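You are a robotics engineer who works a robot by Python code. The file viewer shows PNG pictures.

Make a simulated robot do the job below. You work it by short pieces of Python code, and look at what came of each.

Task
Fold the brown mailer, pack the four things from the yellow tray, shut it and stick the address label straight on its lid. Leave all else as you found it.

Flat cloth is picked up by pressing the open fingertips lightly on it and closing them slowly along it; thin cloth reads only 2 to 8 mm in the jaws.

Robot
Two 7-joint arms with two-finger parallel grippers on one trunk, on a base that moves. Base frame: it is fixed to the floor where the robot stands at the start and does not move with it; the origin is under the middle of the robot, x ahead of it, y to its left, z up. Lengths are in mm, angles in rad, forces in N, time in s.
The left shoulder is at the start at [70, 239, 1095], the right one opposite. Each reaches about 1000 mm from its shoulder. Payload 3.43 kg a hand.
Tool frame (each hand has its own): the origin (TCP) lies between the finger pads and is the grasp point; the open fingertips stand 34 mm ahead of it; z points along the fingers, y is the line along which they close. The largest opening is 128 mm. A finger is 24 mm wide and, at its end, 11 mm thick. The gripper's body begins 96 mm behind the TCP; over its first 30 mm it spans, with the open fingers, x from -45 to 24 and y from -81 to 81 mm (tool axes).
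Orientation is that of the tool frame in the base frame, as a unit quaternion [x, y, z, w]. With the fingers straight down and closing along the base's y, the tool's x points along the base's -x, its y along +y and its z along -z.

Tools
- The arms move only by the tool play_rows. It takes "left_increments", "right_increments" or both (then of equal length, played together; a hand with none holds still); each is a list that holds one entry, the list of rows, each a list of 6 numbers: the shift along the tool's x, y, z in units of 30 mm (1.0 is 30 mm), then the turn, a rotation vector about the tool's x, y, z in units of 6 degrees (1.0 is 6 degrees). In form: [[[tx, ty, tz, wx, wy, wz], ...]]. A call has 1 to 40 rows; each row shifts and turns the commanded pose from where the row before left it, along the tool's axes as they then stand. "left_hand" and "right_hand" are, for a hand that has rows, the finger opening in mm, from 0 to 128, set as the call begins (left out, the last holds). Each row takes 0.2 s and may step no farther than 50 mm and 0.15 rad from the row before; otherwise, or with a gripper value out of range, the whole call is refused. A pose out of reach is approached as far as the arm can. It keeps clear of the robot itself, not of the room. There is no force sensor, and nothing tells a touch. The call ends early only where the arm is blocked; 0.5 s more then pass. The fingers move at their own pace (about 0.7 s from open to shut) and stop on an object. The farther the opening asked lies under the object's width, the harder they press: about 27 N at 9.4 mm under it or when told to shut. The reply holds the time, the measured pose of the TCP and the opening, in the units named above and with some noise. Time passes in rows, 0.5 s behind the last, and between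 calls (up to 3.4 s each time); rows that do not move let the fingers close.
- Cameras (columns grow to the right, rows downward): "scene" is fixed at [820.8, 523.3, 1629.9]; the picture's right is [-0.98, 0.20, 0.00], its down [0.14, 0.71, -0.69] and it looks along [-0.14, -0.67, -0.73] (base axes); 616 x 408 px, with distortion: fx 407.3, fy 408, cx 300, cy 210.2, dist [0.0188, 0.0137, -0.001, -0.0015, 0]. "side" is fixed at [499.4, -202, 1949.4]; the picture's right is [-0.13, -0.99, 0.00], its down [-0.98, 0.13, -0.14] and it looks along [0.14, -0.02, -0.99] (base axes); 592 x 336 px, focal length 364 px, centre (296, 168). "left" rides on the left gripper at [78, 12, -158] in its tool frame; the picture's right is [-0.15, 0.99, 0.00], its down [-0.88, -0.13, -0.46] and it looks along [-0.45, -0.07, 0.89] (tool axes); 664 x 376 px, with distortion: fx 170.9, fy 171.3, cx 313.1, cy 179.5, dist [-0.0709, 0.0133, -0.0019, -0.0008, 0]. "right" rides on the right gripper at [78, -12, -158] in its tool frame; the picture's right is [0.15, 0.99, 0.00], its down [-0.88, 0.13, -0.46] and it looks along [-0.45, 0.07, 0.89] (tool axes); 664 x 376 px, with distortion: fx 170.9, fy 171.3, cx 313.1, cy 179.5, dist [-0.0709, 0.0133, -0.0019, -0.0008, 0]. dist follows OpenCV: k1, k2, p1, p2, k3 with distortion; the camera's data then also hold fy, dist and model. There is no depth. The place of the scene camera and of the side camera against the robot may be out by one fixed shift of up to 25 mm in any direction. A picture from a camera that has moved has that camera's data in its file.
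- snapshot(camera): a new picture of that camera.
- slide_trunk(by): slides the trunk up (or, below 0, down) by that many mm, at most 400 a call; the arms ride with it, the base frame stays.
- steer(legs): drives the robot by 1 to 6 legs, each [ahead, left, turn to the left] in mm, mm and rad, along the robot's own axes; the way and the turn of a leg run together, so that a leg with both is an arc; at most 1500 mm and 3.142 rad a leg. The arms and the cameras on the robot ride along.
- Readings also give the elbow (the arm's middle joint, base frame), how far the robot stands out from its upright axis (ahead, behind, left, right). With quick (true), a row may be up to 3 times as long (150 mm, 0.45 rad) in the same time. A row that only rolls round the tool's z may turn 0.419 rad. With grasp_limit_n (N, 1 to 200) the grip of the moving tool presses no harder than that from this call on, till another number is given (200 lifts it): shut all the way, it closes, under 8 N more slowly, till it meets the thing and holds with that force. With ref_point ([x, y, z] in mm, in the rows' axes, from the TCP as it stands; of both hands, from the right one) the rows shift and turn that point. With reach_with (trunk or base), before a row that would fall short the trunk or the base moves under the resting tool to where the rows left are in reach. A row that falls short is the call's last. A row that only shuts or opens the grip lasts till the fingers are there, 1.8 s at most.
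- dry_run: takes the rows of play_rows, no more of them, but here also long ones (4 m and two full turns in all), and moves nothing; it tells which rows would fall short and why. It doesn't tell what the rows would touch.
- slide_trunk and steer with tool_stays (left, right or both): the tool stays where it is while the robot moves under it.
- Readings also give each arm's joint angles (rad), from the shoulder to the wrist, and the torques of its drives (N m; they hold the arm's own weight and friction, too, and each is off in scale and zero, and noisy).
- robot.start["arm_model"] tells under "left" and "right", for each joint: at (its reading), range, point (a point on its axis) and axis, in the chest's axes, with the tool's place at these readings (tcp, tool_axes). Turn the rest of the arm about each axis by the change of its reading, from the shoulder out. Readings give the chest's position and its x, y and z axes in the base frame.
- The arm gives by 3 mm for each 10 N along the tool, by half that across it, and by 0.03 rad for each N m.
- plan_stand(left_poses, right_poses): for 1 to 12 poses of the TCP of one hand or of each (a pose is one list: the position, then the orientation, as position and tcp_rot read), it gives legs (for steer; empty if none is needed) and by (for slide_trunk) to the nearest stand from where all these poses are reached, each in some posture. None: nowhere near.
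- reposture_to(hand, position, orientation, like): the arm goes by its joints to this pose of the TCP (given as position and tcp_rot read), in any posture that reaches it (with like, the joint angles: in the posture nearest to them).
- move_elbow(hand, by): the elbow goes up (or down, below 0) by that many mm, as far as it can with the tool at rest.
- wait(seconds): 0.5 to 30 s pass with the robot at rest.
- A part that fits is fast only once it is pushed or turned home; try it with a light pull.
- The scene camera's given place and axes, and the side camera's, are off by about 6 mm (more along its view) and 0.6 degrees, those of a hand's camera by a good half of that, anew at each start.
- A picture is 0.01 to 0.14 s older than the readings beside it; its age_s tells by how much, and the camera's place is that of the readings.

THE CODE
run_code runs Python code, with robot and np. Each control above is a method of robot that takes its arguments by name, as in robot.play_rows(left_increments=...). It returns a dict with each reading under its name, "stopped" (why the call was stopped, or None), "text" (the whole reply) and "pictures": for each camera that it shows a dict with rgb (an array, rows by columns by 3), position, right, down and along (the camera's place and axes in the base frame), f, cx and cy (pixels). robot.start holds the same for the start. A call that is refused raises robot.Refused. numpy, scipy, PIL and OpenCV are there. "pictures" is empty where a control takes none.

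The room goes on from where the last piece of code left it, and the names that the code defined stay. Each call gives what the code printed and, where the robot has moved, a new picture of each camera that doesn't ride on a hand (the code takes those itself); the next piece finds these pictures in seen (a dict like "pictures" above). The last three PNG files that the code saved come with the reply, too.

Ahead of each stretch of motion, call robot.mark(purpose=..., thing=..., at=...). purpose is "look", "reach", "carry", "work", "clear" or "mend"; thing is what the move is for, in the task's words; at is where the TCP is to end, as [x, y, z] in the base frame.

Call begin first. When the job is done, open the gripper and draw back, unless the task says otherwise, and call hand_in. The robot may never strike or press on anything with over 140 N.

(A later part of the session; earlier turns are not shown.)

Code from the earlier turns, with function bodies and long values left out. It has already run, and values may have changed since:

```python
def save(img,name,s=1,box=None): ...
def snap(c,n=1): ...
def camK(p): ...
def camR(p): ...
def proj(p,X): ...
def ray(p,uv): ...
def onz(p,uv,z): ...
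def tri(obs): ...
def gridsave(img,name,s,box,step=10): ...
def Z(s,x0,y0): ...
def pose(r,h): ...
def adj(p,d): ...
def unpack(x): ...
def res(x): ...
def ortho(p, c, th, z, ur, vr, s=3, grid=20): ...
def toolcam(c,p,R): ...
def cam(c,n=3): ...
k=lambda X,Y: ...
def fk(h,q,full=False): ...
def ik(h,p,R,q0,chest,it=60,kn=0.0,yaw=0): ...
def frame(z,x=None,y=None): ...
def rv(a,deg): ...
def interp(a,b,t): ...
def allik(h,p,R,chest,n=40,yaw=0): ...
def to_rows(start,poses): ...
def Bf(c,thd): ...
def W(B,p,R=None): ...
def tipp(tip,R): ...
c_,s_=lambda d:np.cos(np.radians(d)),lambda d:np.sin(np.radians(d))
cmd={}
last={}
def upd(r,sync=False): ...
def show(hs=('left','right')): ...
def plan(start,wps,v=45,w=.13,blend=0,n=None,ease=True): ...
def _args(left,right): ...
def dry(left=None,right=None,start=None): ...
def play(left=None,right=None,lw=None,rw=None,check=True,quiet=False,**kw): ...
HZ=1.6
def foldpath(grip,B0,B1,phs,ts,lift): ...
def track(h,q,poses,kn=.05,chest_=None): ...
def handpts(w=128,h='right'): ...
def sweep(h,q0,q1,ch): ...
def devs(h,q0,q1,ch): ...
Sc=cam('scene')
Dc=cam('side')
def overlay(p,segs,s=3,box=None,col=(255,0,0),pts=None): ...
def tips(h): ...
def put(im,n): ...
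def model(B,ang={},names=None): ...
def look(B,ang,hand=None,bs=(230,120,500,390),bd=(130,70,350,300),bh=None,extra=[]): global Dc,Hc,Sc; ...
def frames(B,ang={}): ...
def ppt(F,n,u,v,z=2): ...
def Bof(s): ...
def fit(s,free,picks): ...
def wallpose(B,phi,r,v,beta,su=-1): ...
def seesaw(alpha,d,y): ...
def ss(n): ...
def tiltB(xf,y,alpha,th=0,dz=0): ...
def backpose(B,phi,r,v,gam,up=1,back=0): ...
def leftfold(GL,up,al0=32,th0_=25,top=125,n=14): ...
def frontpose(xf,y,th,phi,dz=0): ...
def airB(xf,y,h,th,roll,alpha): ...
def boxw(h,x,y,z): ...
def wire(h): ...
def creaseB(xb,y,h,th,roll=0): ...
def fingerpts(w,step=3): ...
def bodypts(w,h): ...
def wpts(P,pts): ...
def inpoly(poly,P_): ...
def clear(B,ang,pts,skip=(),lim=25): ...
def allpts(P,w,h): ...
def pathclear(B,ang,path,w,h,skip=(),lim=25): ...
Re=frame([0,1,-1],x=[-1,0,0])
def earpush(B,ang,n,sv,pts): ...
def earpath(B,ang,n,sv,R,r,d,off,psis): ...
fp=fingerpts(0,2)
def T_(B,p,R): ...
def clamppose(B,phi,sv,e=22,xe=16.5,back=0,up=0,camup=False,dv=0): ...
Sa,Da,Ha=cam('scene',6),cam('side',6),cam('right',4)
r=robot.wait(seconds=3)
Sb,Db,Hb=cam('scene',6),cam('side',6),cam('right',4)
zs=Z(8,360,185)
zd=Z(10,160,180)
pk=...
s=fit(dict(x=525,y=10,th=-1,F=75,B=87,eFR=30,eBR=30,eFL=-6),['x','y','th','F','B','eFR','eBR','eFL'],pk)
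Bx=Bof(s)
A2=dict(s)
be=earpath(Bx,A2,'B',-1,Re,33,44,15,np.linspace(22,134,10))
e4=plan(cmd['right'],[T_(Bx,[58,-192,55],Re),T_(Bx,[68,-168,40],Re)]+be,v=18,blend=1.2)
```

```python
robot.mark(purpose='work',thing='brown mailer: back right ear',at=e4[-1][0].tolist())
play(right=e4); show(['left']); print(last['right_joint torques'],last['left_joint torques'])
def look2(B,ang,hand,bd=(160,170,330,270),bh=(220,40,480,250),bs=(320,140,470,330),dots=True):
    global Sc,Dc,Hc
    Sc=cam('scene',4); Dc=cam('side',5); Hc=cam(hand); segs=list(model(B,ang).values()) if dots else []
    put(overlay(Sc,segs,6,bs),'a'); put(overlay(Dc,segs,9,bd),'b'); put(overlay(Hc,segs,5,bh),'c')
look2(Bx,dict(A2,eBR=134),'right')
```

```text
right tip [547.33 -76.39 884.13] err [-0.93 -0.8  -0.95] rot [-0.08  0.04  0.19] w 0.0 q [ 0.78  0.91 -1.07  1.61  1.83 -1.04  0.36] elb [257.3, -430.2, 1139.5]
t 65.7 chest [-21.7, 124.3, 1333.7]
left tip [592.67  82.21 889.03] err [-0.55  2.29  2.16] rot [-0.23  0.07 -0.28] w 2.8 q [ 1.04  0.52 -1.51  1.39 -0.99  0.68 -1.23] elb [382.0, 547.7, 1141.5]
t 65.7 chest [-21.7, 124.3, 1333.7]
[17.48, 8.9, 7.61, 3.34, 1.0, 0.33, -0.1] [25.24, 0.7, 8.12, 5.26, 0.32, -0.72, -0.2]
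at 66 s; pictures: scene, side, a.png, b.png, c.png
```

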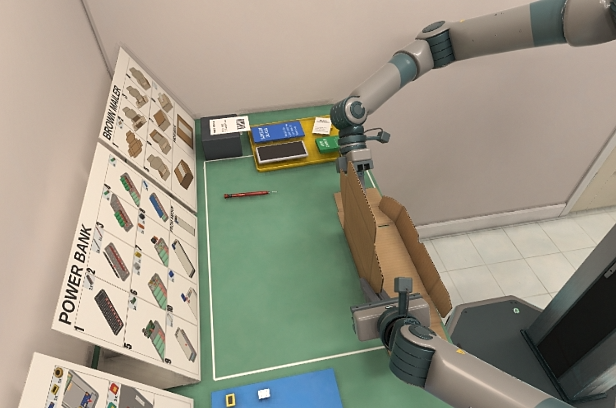

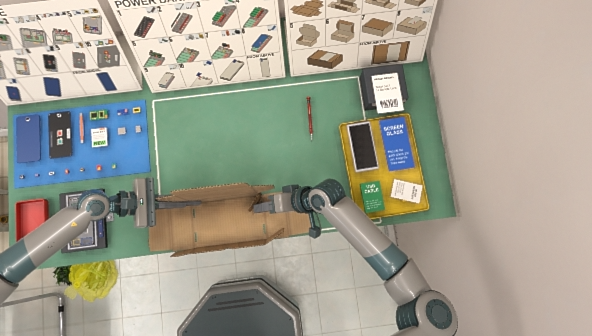

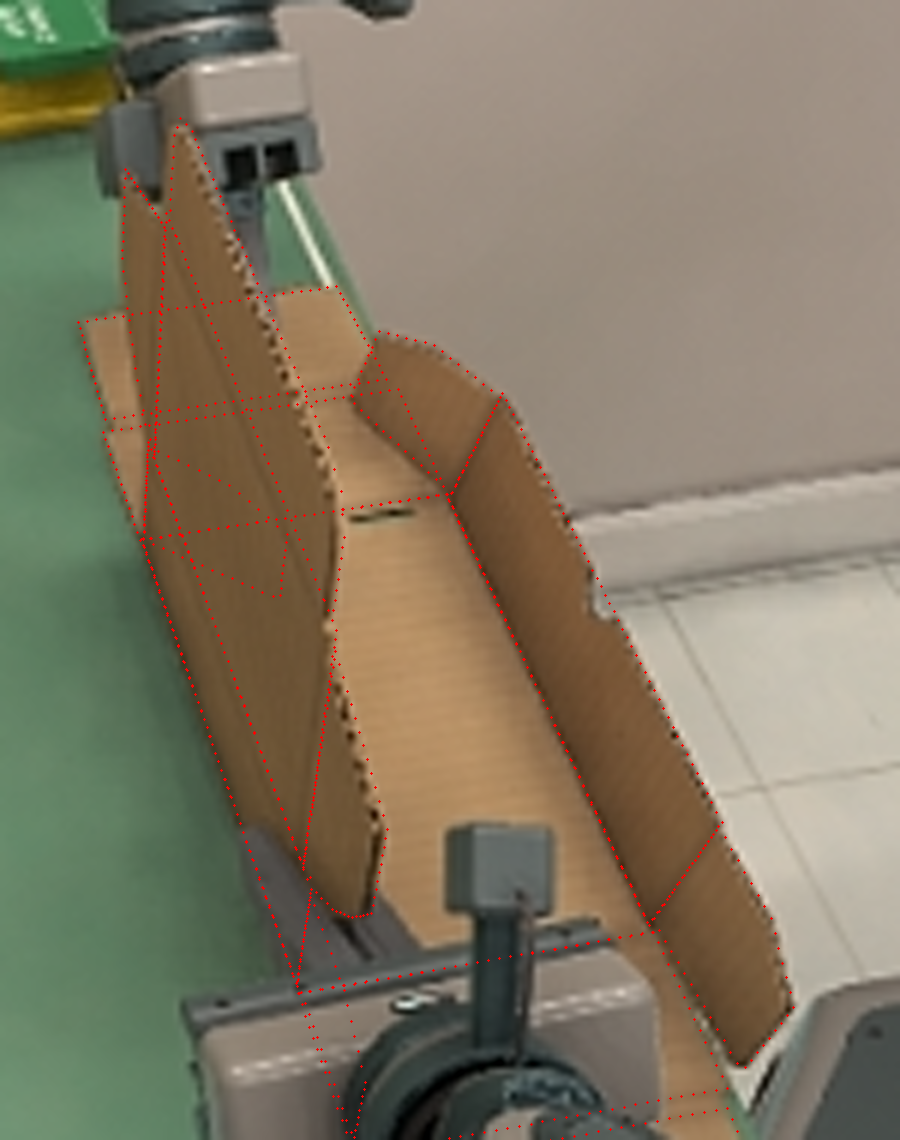

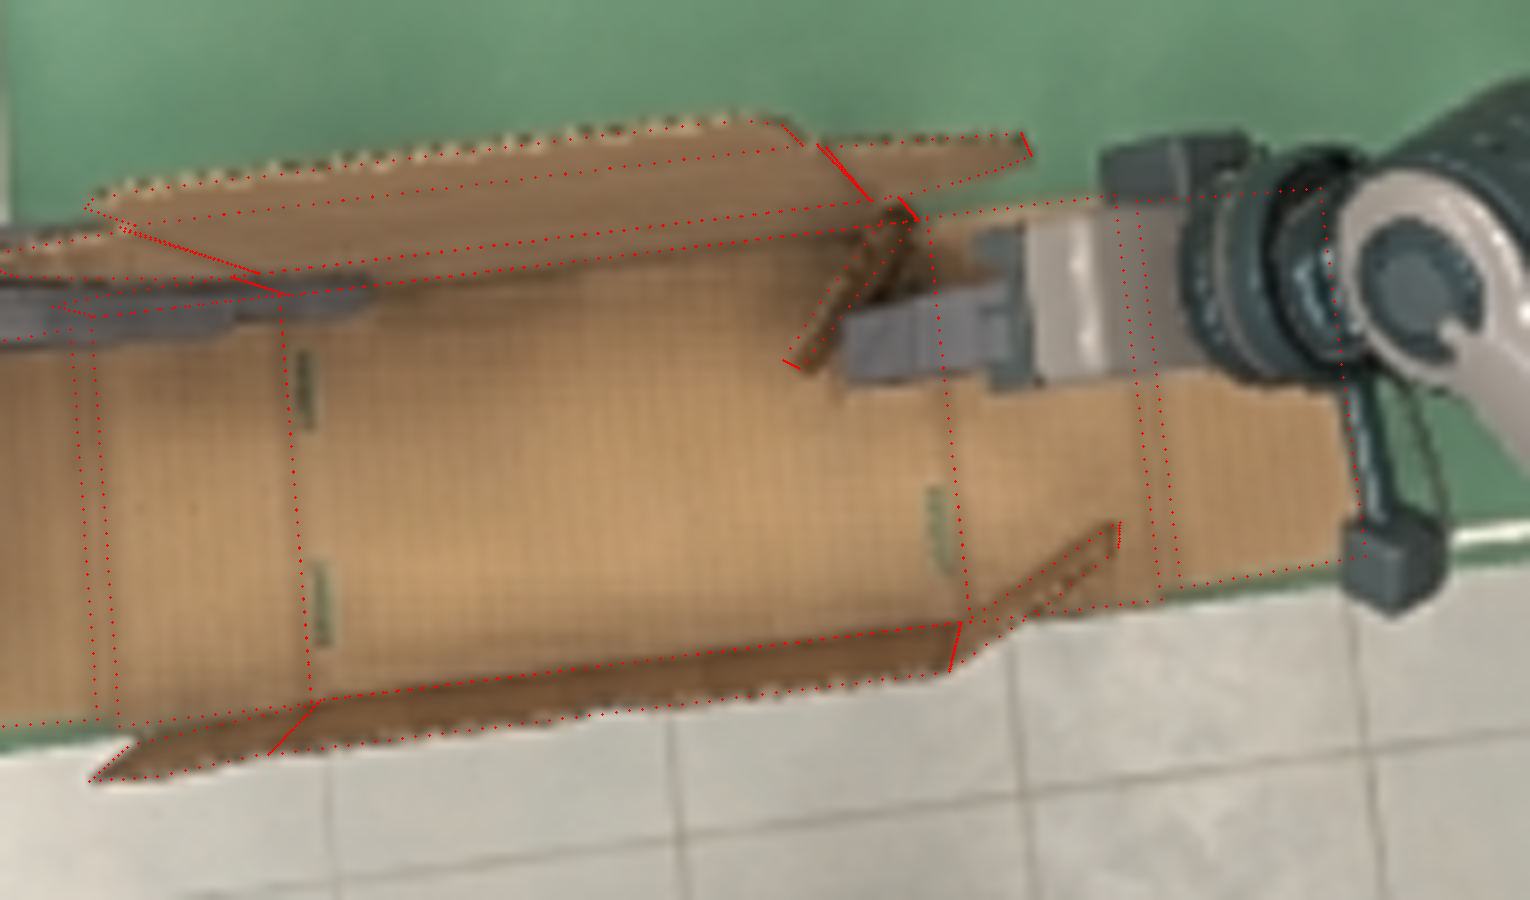

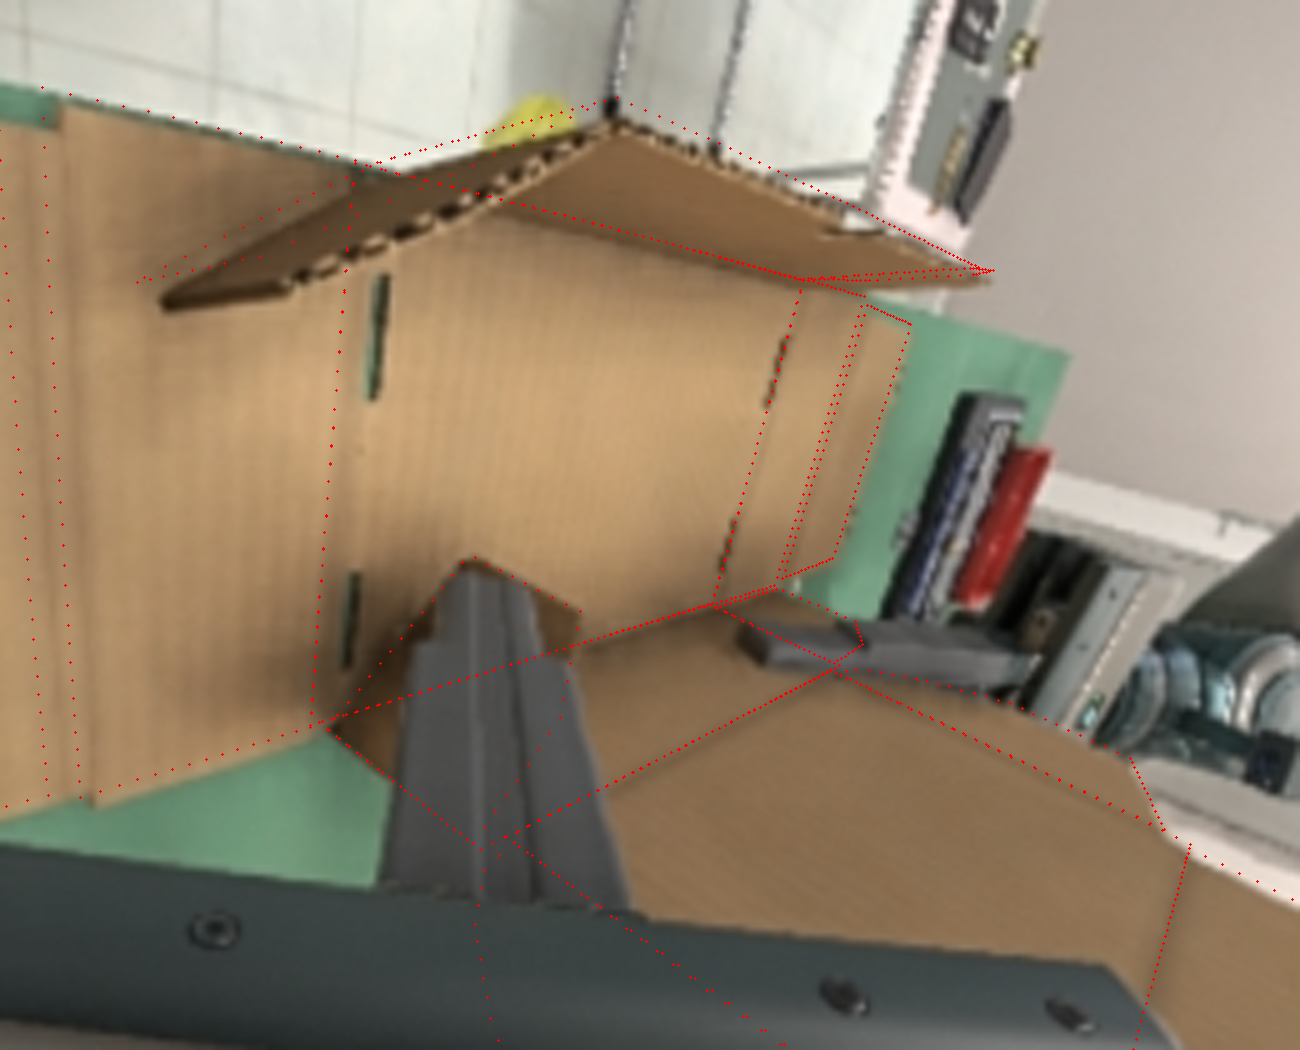

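```python
Hheld=Hc
e5=plan(cmd['right'],[T_(Bx,[10,-103,45],Re),T_(Bx,[-8,-130,78],Re)],v=16,blend=2)
robot.mark(purpose='reach',thing='brown mailer: front right ear',at=e5[-1][0].tolist())
play(right=e5)
look2(Bx,dict(A2,eBR=90),'right')
```

```text
right tip [ 512.84 -120.09  927.23] err [-1.19 -0.4   0.56] rot [-0.08  0.11  0.34] w 0.0 q [ 0.75  1.05 -1.02  1.74  1.9  -1.06  0.36] elb [219.4, -473.1, 1175.7]
t 67.7 chest [-21.8, 124.1, 1333.7]
at 68 s; pictures: scene, side, a.png, b.png, c.png
```

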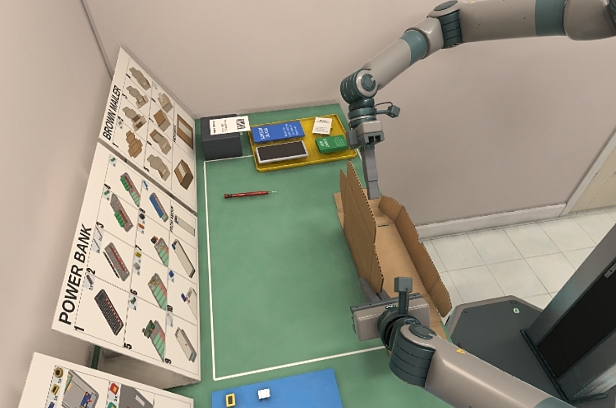

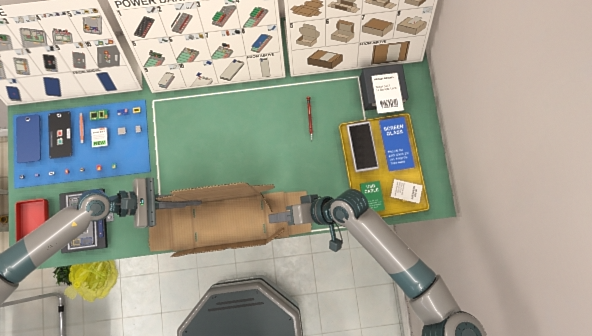

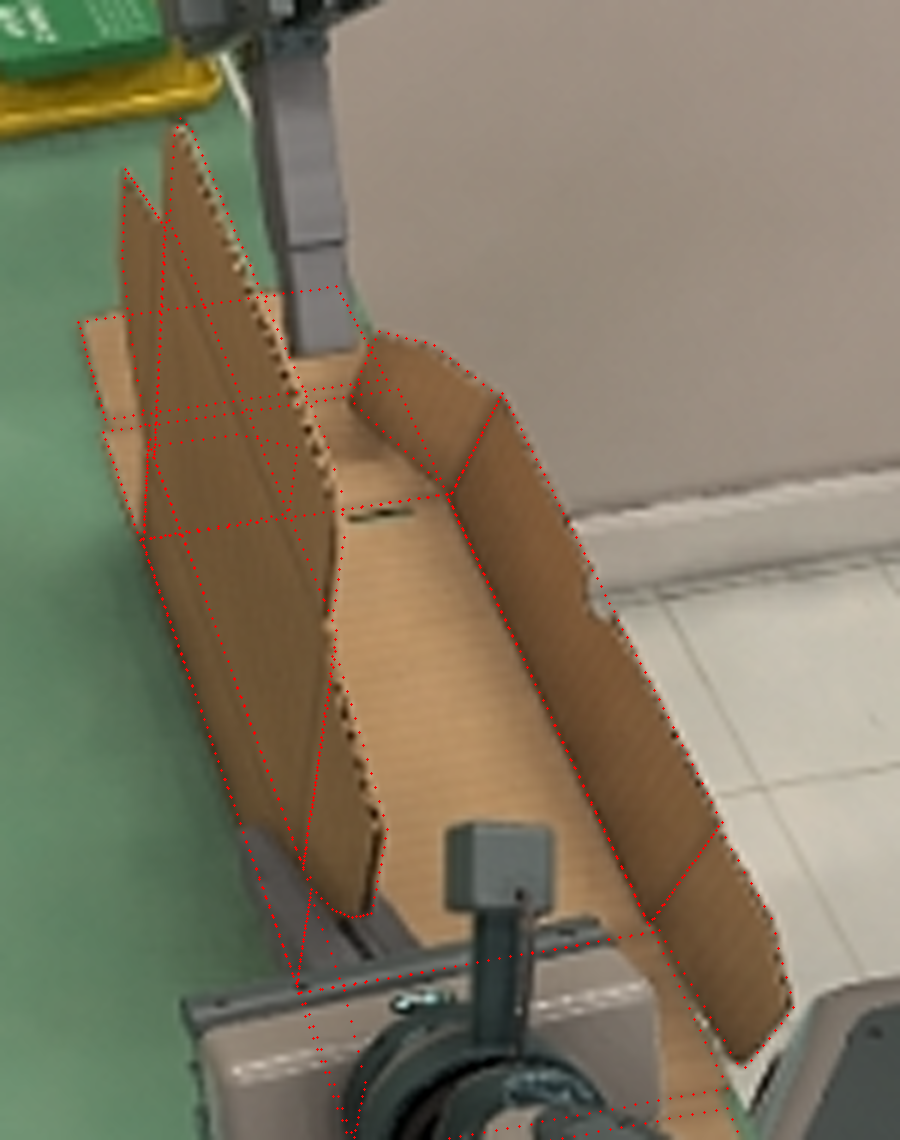

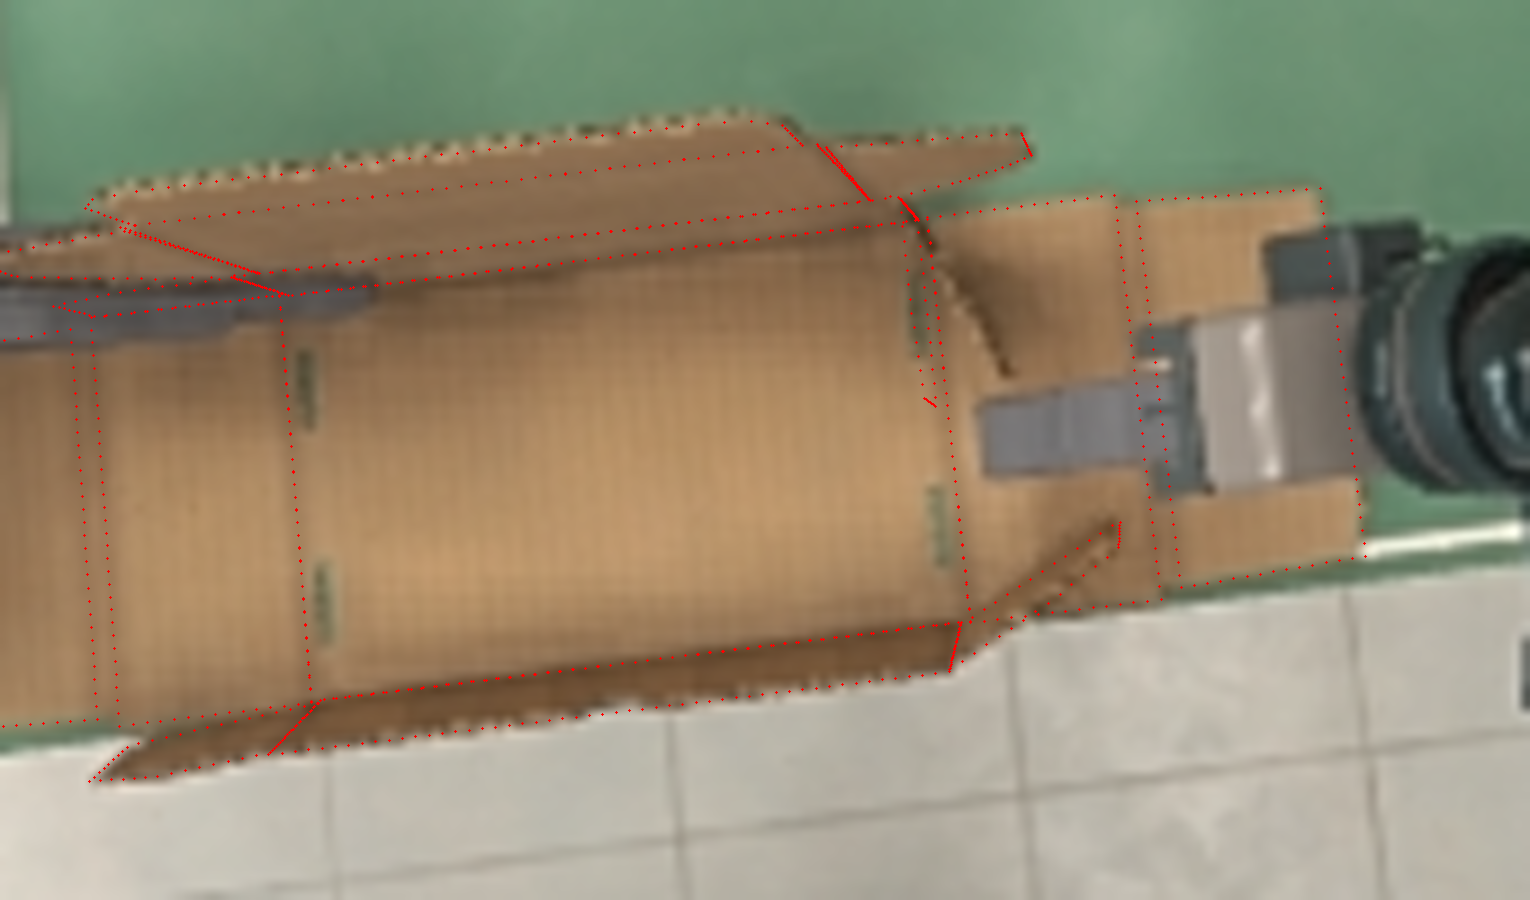

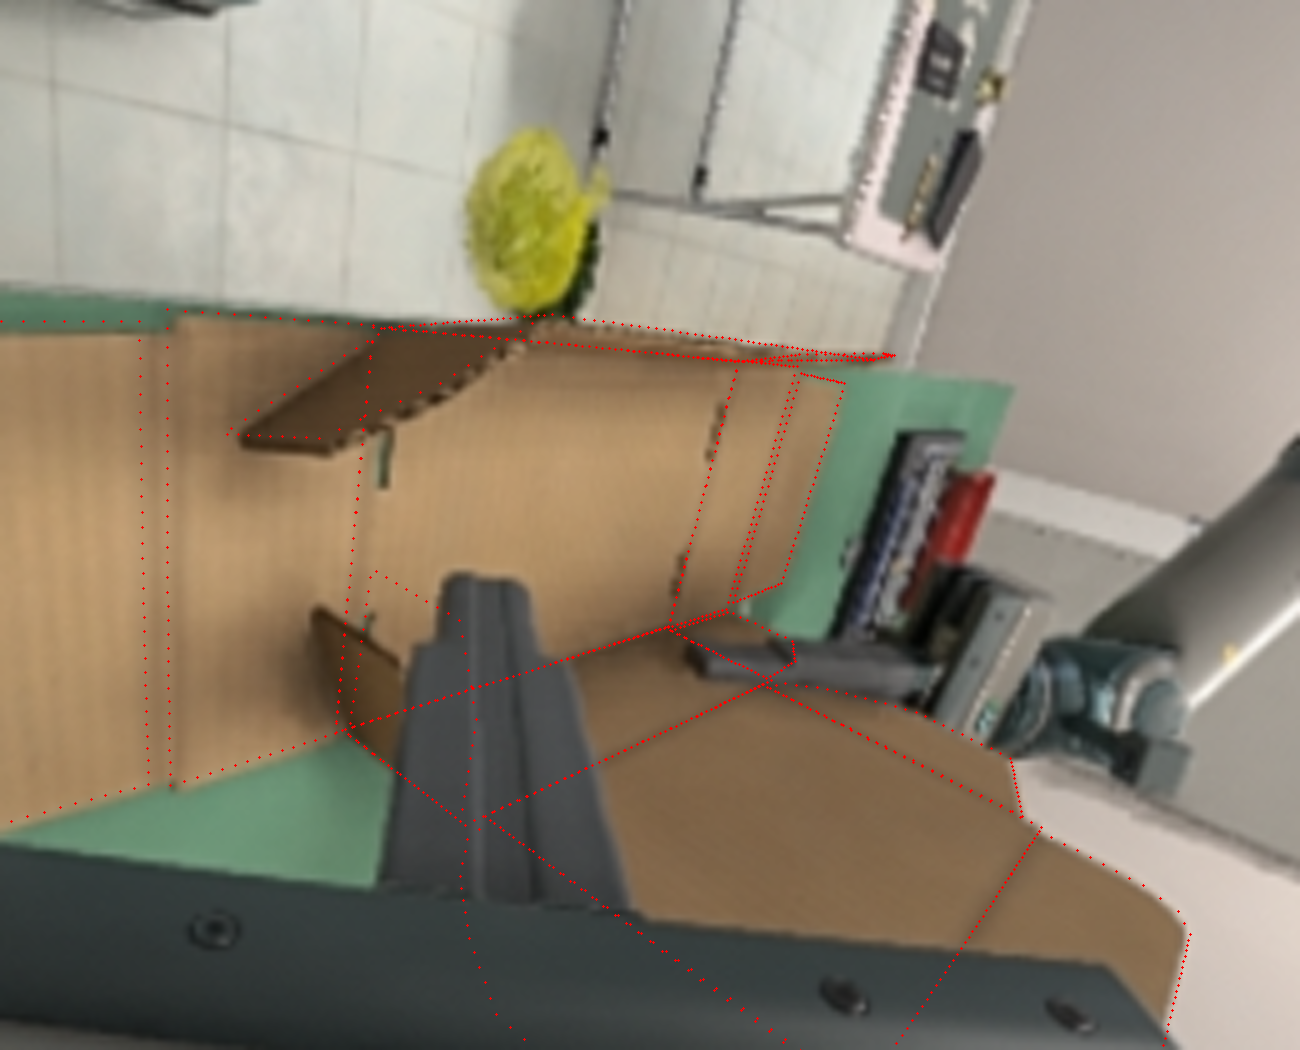

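```python
def earpush(B,ang,n,sv,pts):
    F=frames(B,ang); L_=(np.c_[pts,np.ones(len(pts))]@np.linalg.inv(F[n]).T)[:,:3]
    r=np.abs(L_[:,0])-66.5; d=sv*L_[:,1]-105.5; nn=L_[:,2]-HZ; rho=np.hypot(d,nn)
    lim=np.interp(r,[3.5,6.5,44.5,58.5,60.5],[59,62.5,62.5,36.5,0],0,0)*(np.sign(L_[:,0])==(1 if n=='B' else -1))
    ok=rho<lim
    if not ok.any(): return None
    al=np.degrees(np.arctan2(nn,d)+1.5/rho)[ok]; al=np.where(al<-120,al+360,al); i=al.argmax(); return round(al[i]),round(rho[ok][i]),round(r[ok][i])
def solve_ear(B,ang,n,sv,R,r,d,ps,pts):
    """finger pose that holds the ear at ps"""
    lo,hi=0,45
    for _ in range(14):
        m=(lo+hi)/2; P=earpath(B,ang,n,sv,R,r,d,m,[ps])[0]; a_=earpush(B,ang,n,sv,wpts(P,pts))
        if a_ is not None and a_[0]>ps: lo=m
        else: hi=m
    return P
Bx=Bf((523.7,10.5),0); A2=dict(F=79,B=87.5,eFR=27,eBR=65,eFL=-6)
Rb=frame([s_(20),s_(14),-c_(20)],x=[-1,0,0])
be=[solve_ear(Bx,A2,'B',-1,Rb,30,d,ps,fp) for ps,d in ((52,42),(70,42),(90,42),(110,42),(130,40),(150,38),(165,36),(174,36))]
for P in be: print((P[0]+34*P[1][:,2]-Bx[0]).round(),earpush(Bx,A2,'B',-1,wpts(P,fp)),clear(Bx,A2,allpts(P,0,'right'),('eBR',)))
e6=plan(cmd['right'],[T_(Bx,[18,-150,66],interp((0,Re),(0,Rb),.8)[1])]+be,v=18,blend=1.2)
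print([earpush(Bx,A2,'B',-1,wpts(P,fp)) for P in e6],pathclear(Bx,A2,e6,0,'right',('eBR',)),dry(right=e6))
```

```text
[  46. -146.   33.] (53, 53, 48) {'oR': 24.3}
[  34. -135.   33.] (70, 49, 28) {'oR': 24.9}
[  26. -118.   33.] (91, 53, 28) {}
[  24. -104.   34.] (111, 35, 37) {}
[ 27. -92.  33.] (130, 38, 37) {}
[ 35. -80.  33.] (150, 41, 37) {'base': 24.8, 'B': 21.2}
[ 45. -74.  33.] (165, 42, 37) {'base': 24.4, 'B': 11.8, 'lid': 21.1, 'dR': 24.3}
[ 51. -71.  32.] (174, 44, 37) {'base': 24.1, 'B': 5.5, 'lid': 15.3, 'dR': 19.3}
[None, None, None, None, None, (58, 56, 44), (57, 54, 48), (77, 49, 28), (97, 32, 37), (125, 36, 37), (151, 40, 37), (167, 43, 37), (174, 44, 37)] {'oR': 25.0, 'base': 24.1, 'B': 5.5, 'lid': 15.3, 'dR': 19.3} every row is in reach
at 68 s; pictures: scene, side
```

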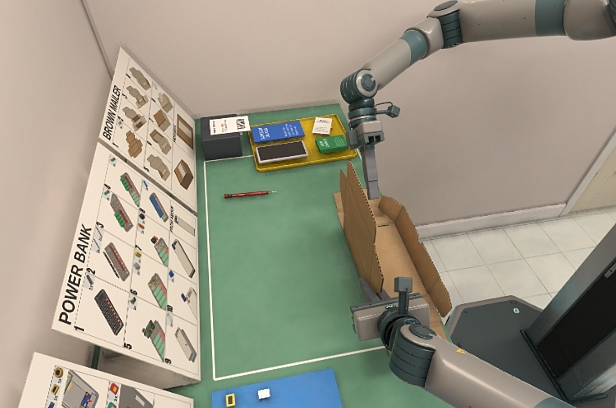

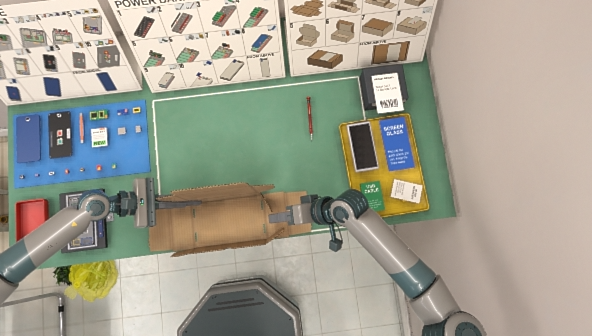

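```python
show()
print(A2)
```

```text
left tip [592.81  81.81 888.93] err [-0.45  1.89  2.06] rot [-0.23  0.15 -0.14] w 2.8 q [ 1.04  0.52 -1.51  1.39 -0.99  0.68 -1.23] elb [382.0, 547.7, 1141.5]
right tip [ 512.84 -120.09  927.23] err [-1.19 -0.4   0.56] rot [-0.08  0.11  0.34] w 0.0 q [ 0.75  1.05 -1.02  1.74  1.9  -1.06  0.36] elb [219.4, -473.1, 1175.7]
t 67.7 chest [-21.8, 124.1, 1333.7]
{'F': 79, 'B': 87.5, 'eFR': 27, 'eBR': 65, 'eFL': -6}
at 68 s; pictures: none, as the robot has not moved
```

```python
look(Bx,A2,'right')
```

```text
at 68 s; pictures: a.png, b.png, c.png
```

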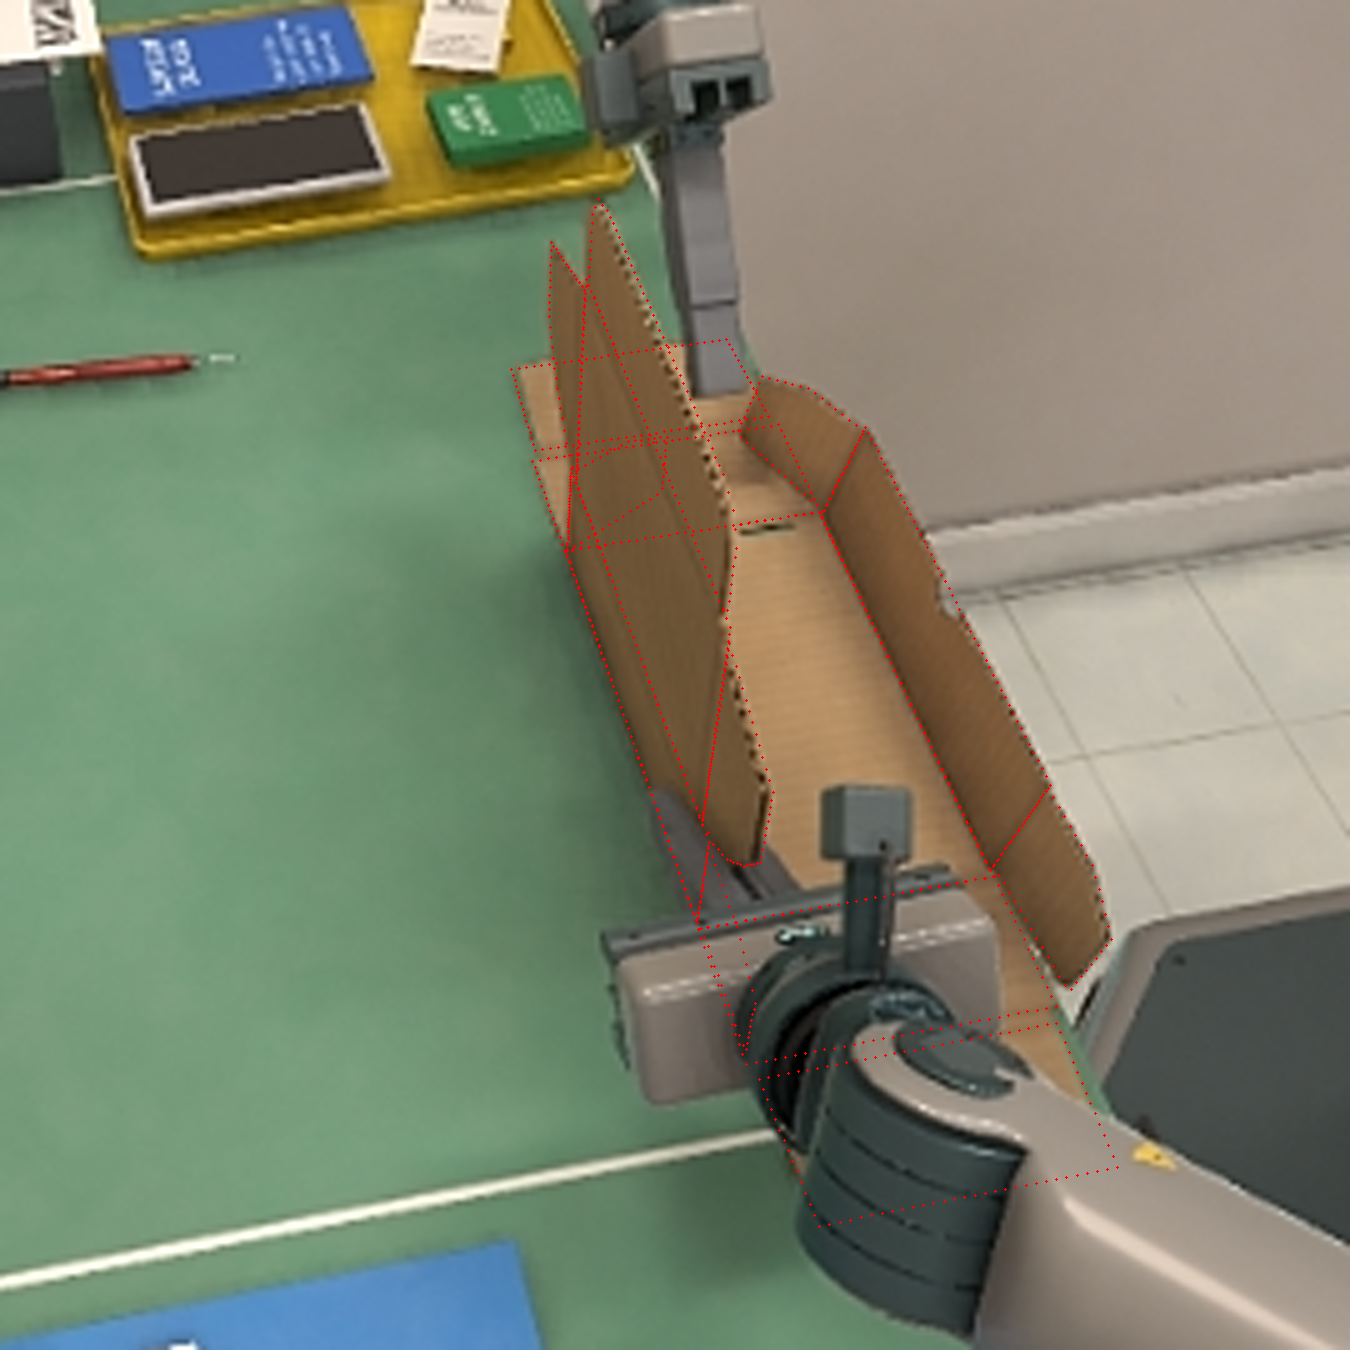

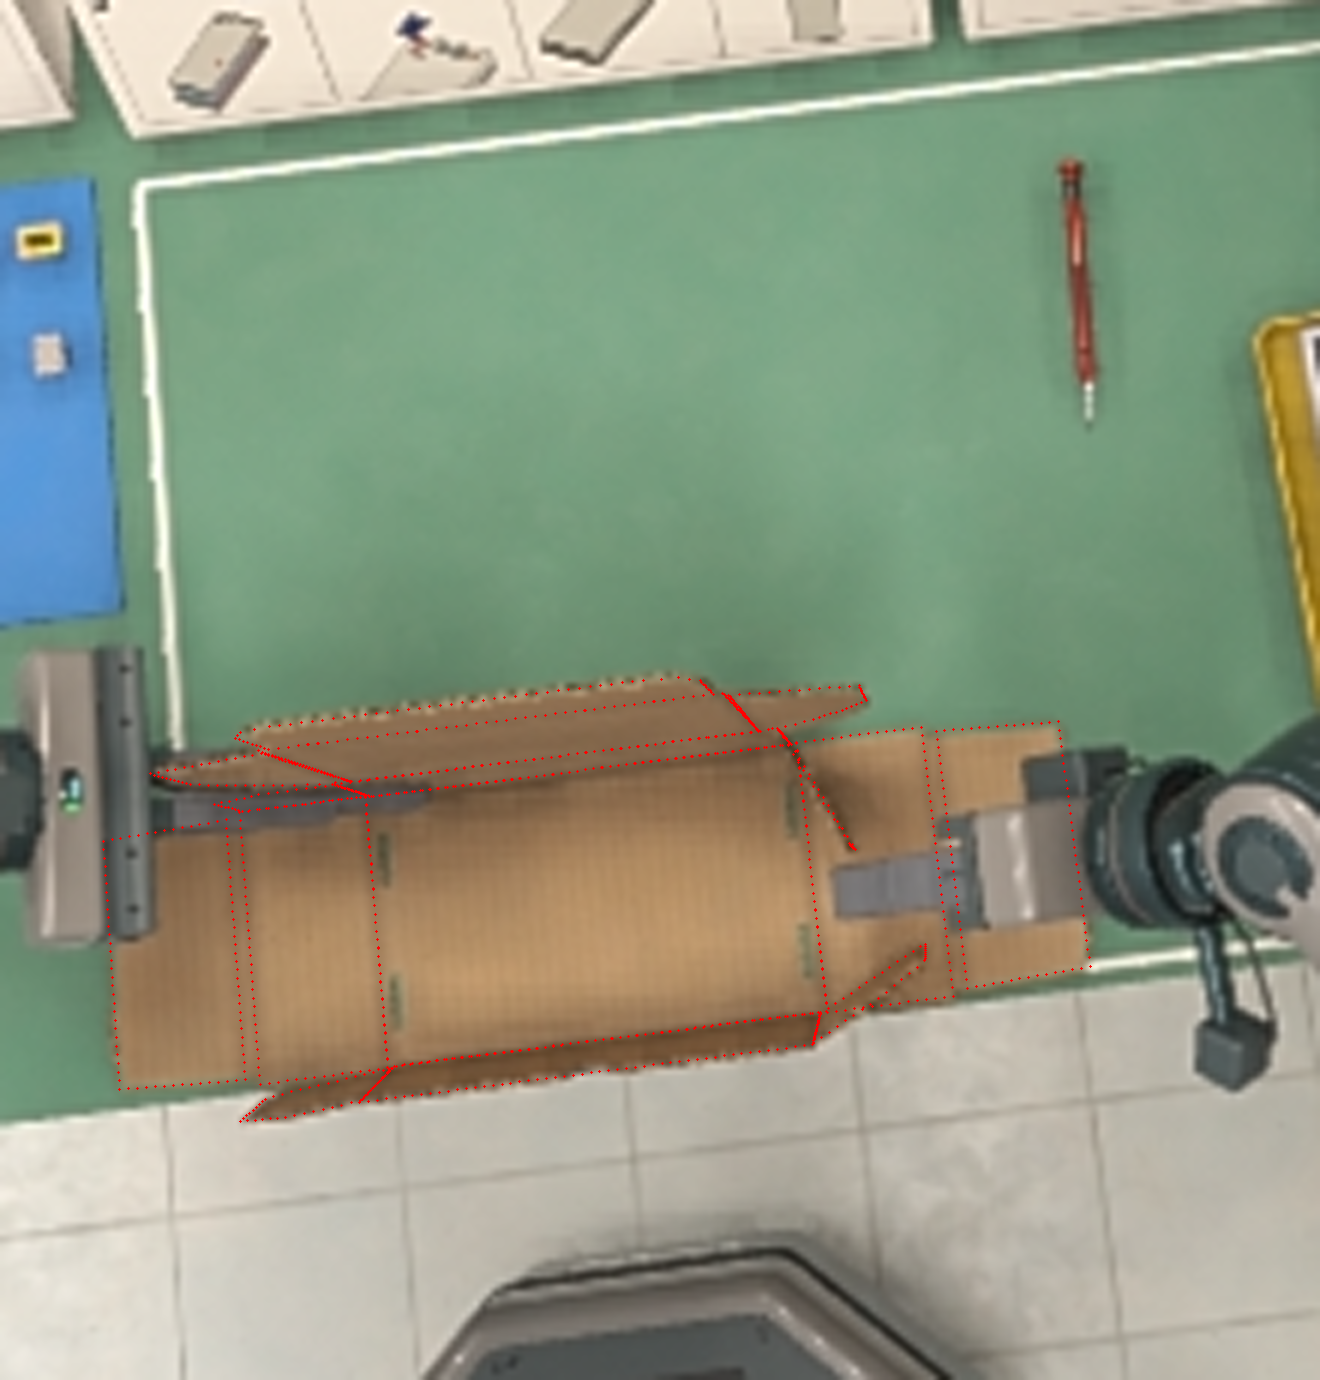

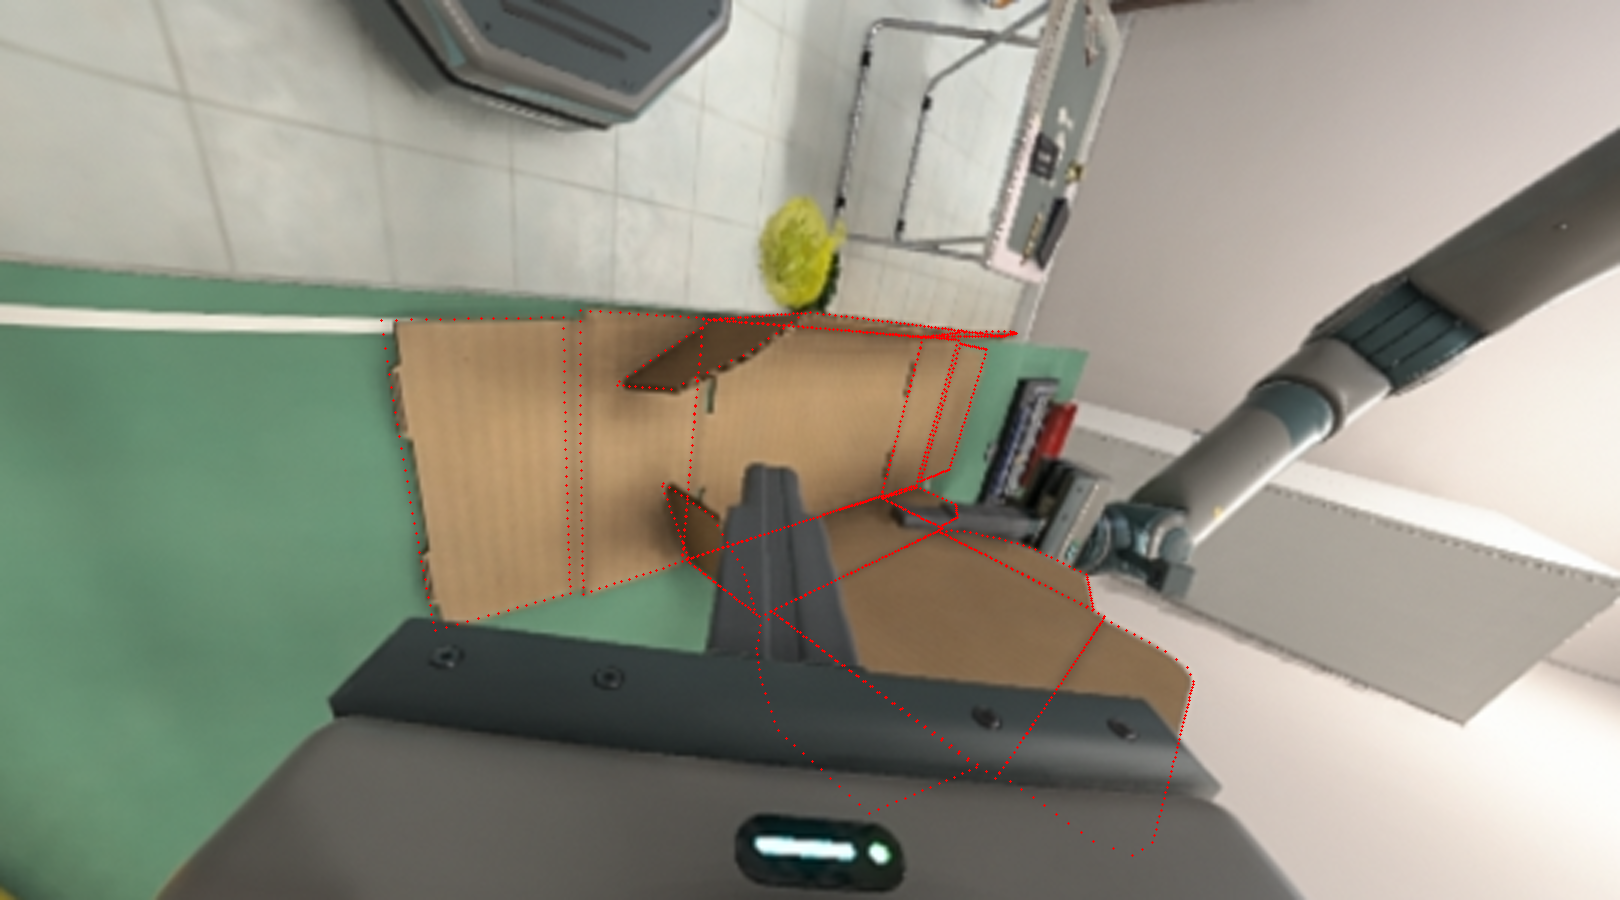

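```python
P=e6[-1]
robot.mark(purpose='work',thing="brown mailer's back right ear",at=P[0].tolist())
play(right=e6)
show(['left'])
A3=dict(A2,eBR=174)
look(Bx,A3,'right')
```

```text
right tip [573.51 -61.7  880.79] err [-1.15 -1.04 -0.16] rot [-0.25  0.12  0.23] w 0.0 q [ 0.87  0.81 -1.21  1.97  0.89 -1.21  1.14] elb [293.3, -402.7, 1140.4]
t 71.5 chest [-19.8, 125.0, 1334.7]
left tip [593.1   82.13 888.89] err [-0.25  2.19  2.06] rot [-0.16  0.16  0.04] w 2.8 q [ 1.04  0.52 -1.52  1.4  -1.    0.68 -1.23] elb [382.0, 547.7, 1141.5]
t 71.5 chest [-19.8, 125.0, 1334.7]
at 71 s; pictures: scene, side, a.png, b.png, c.png
```

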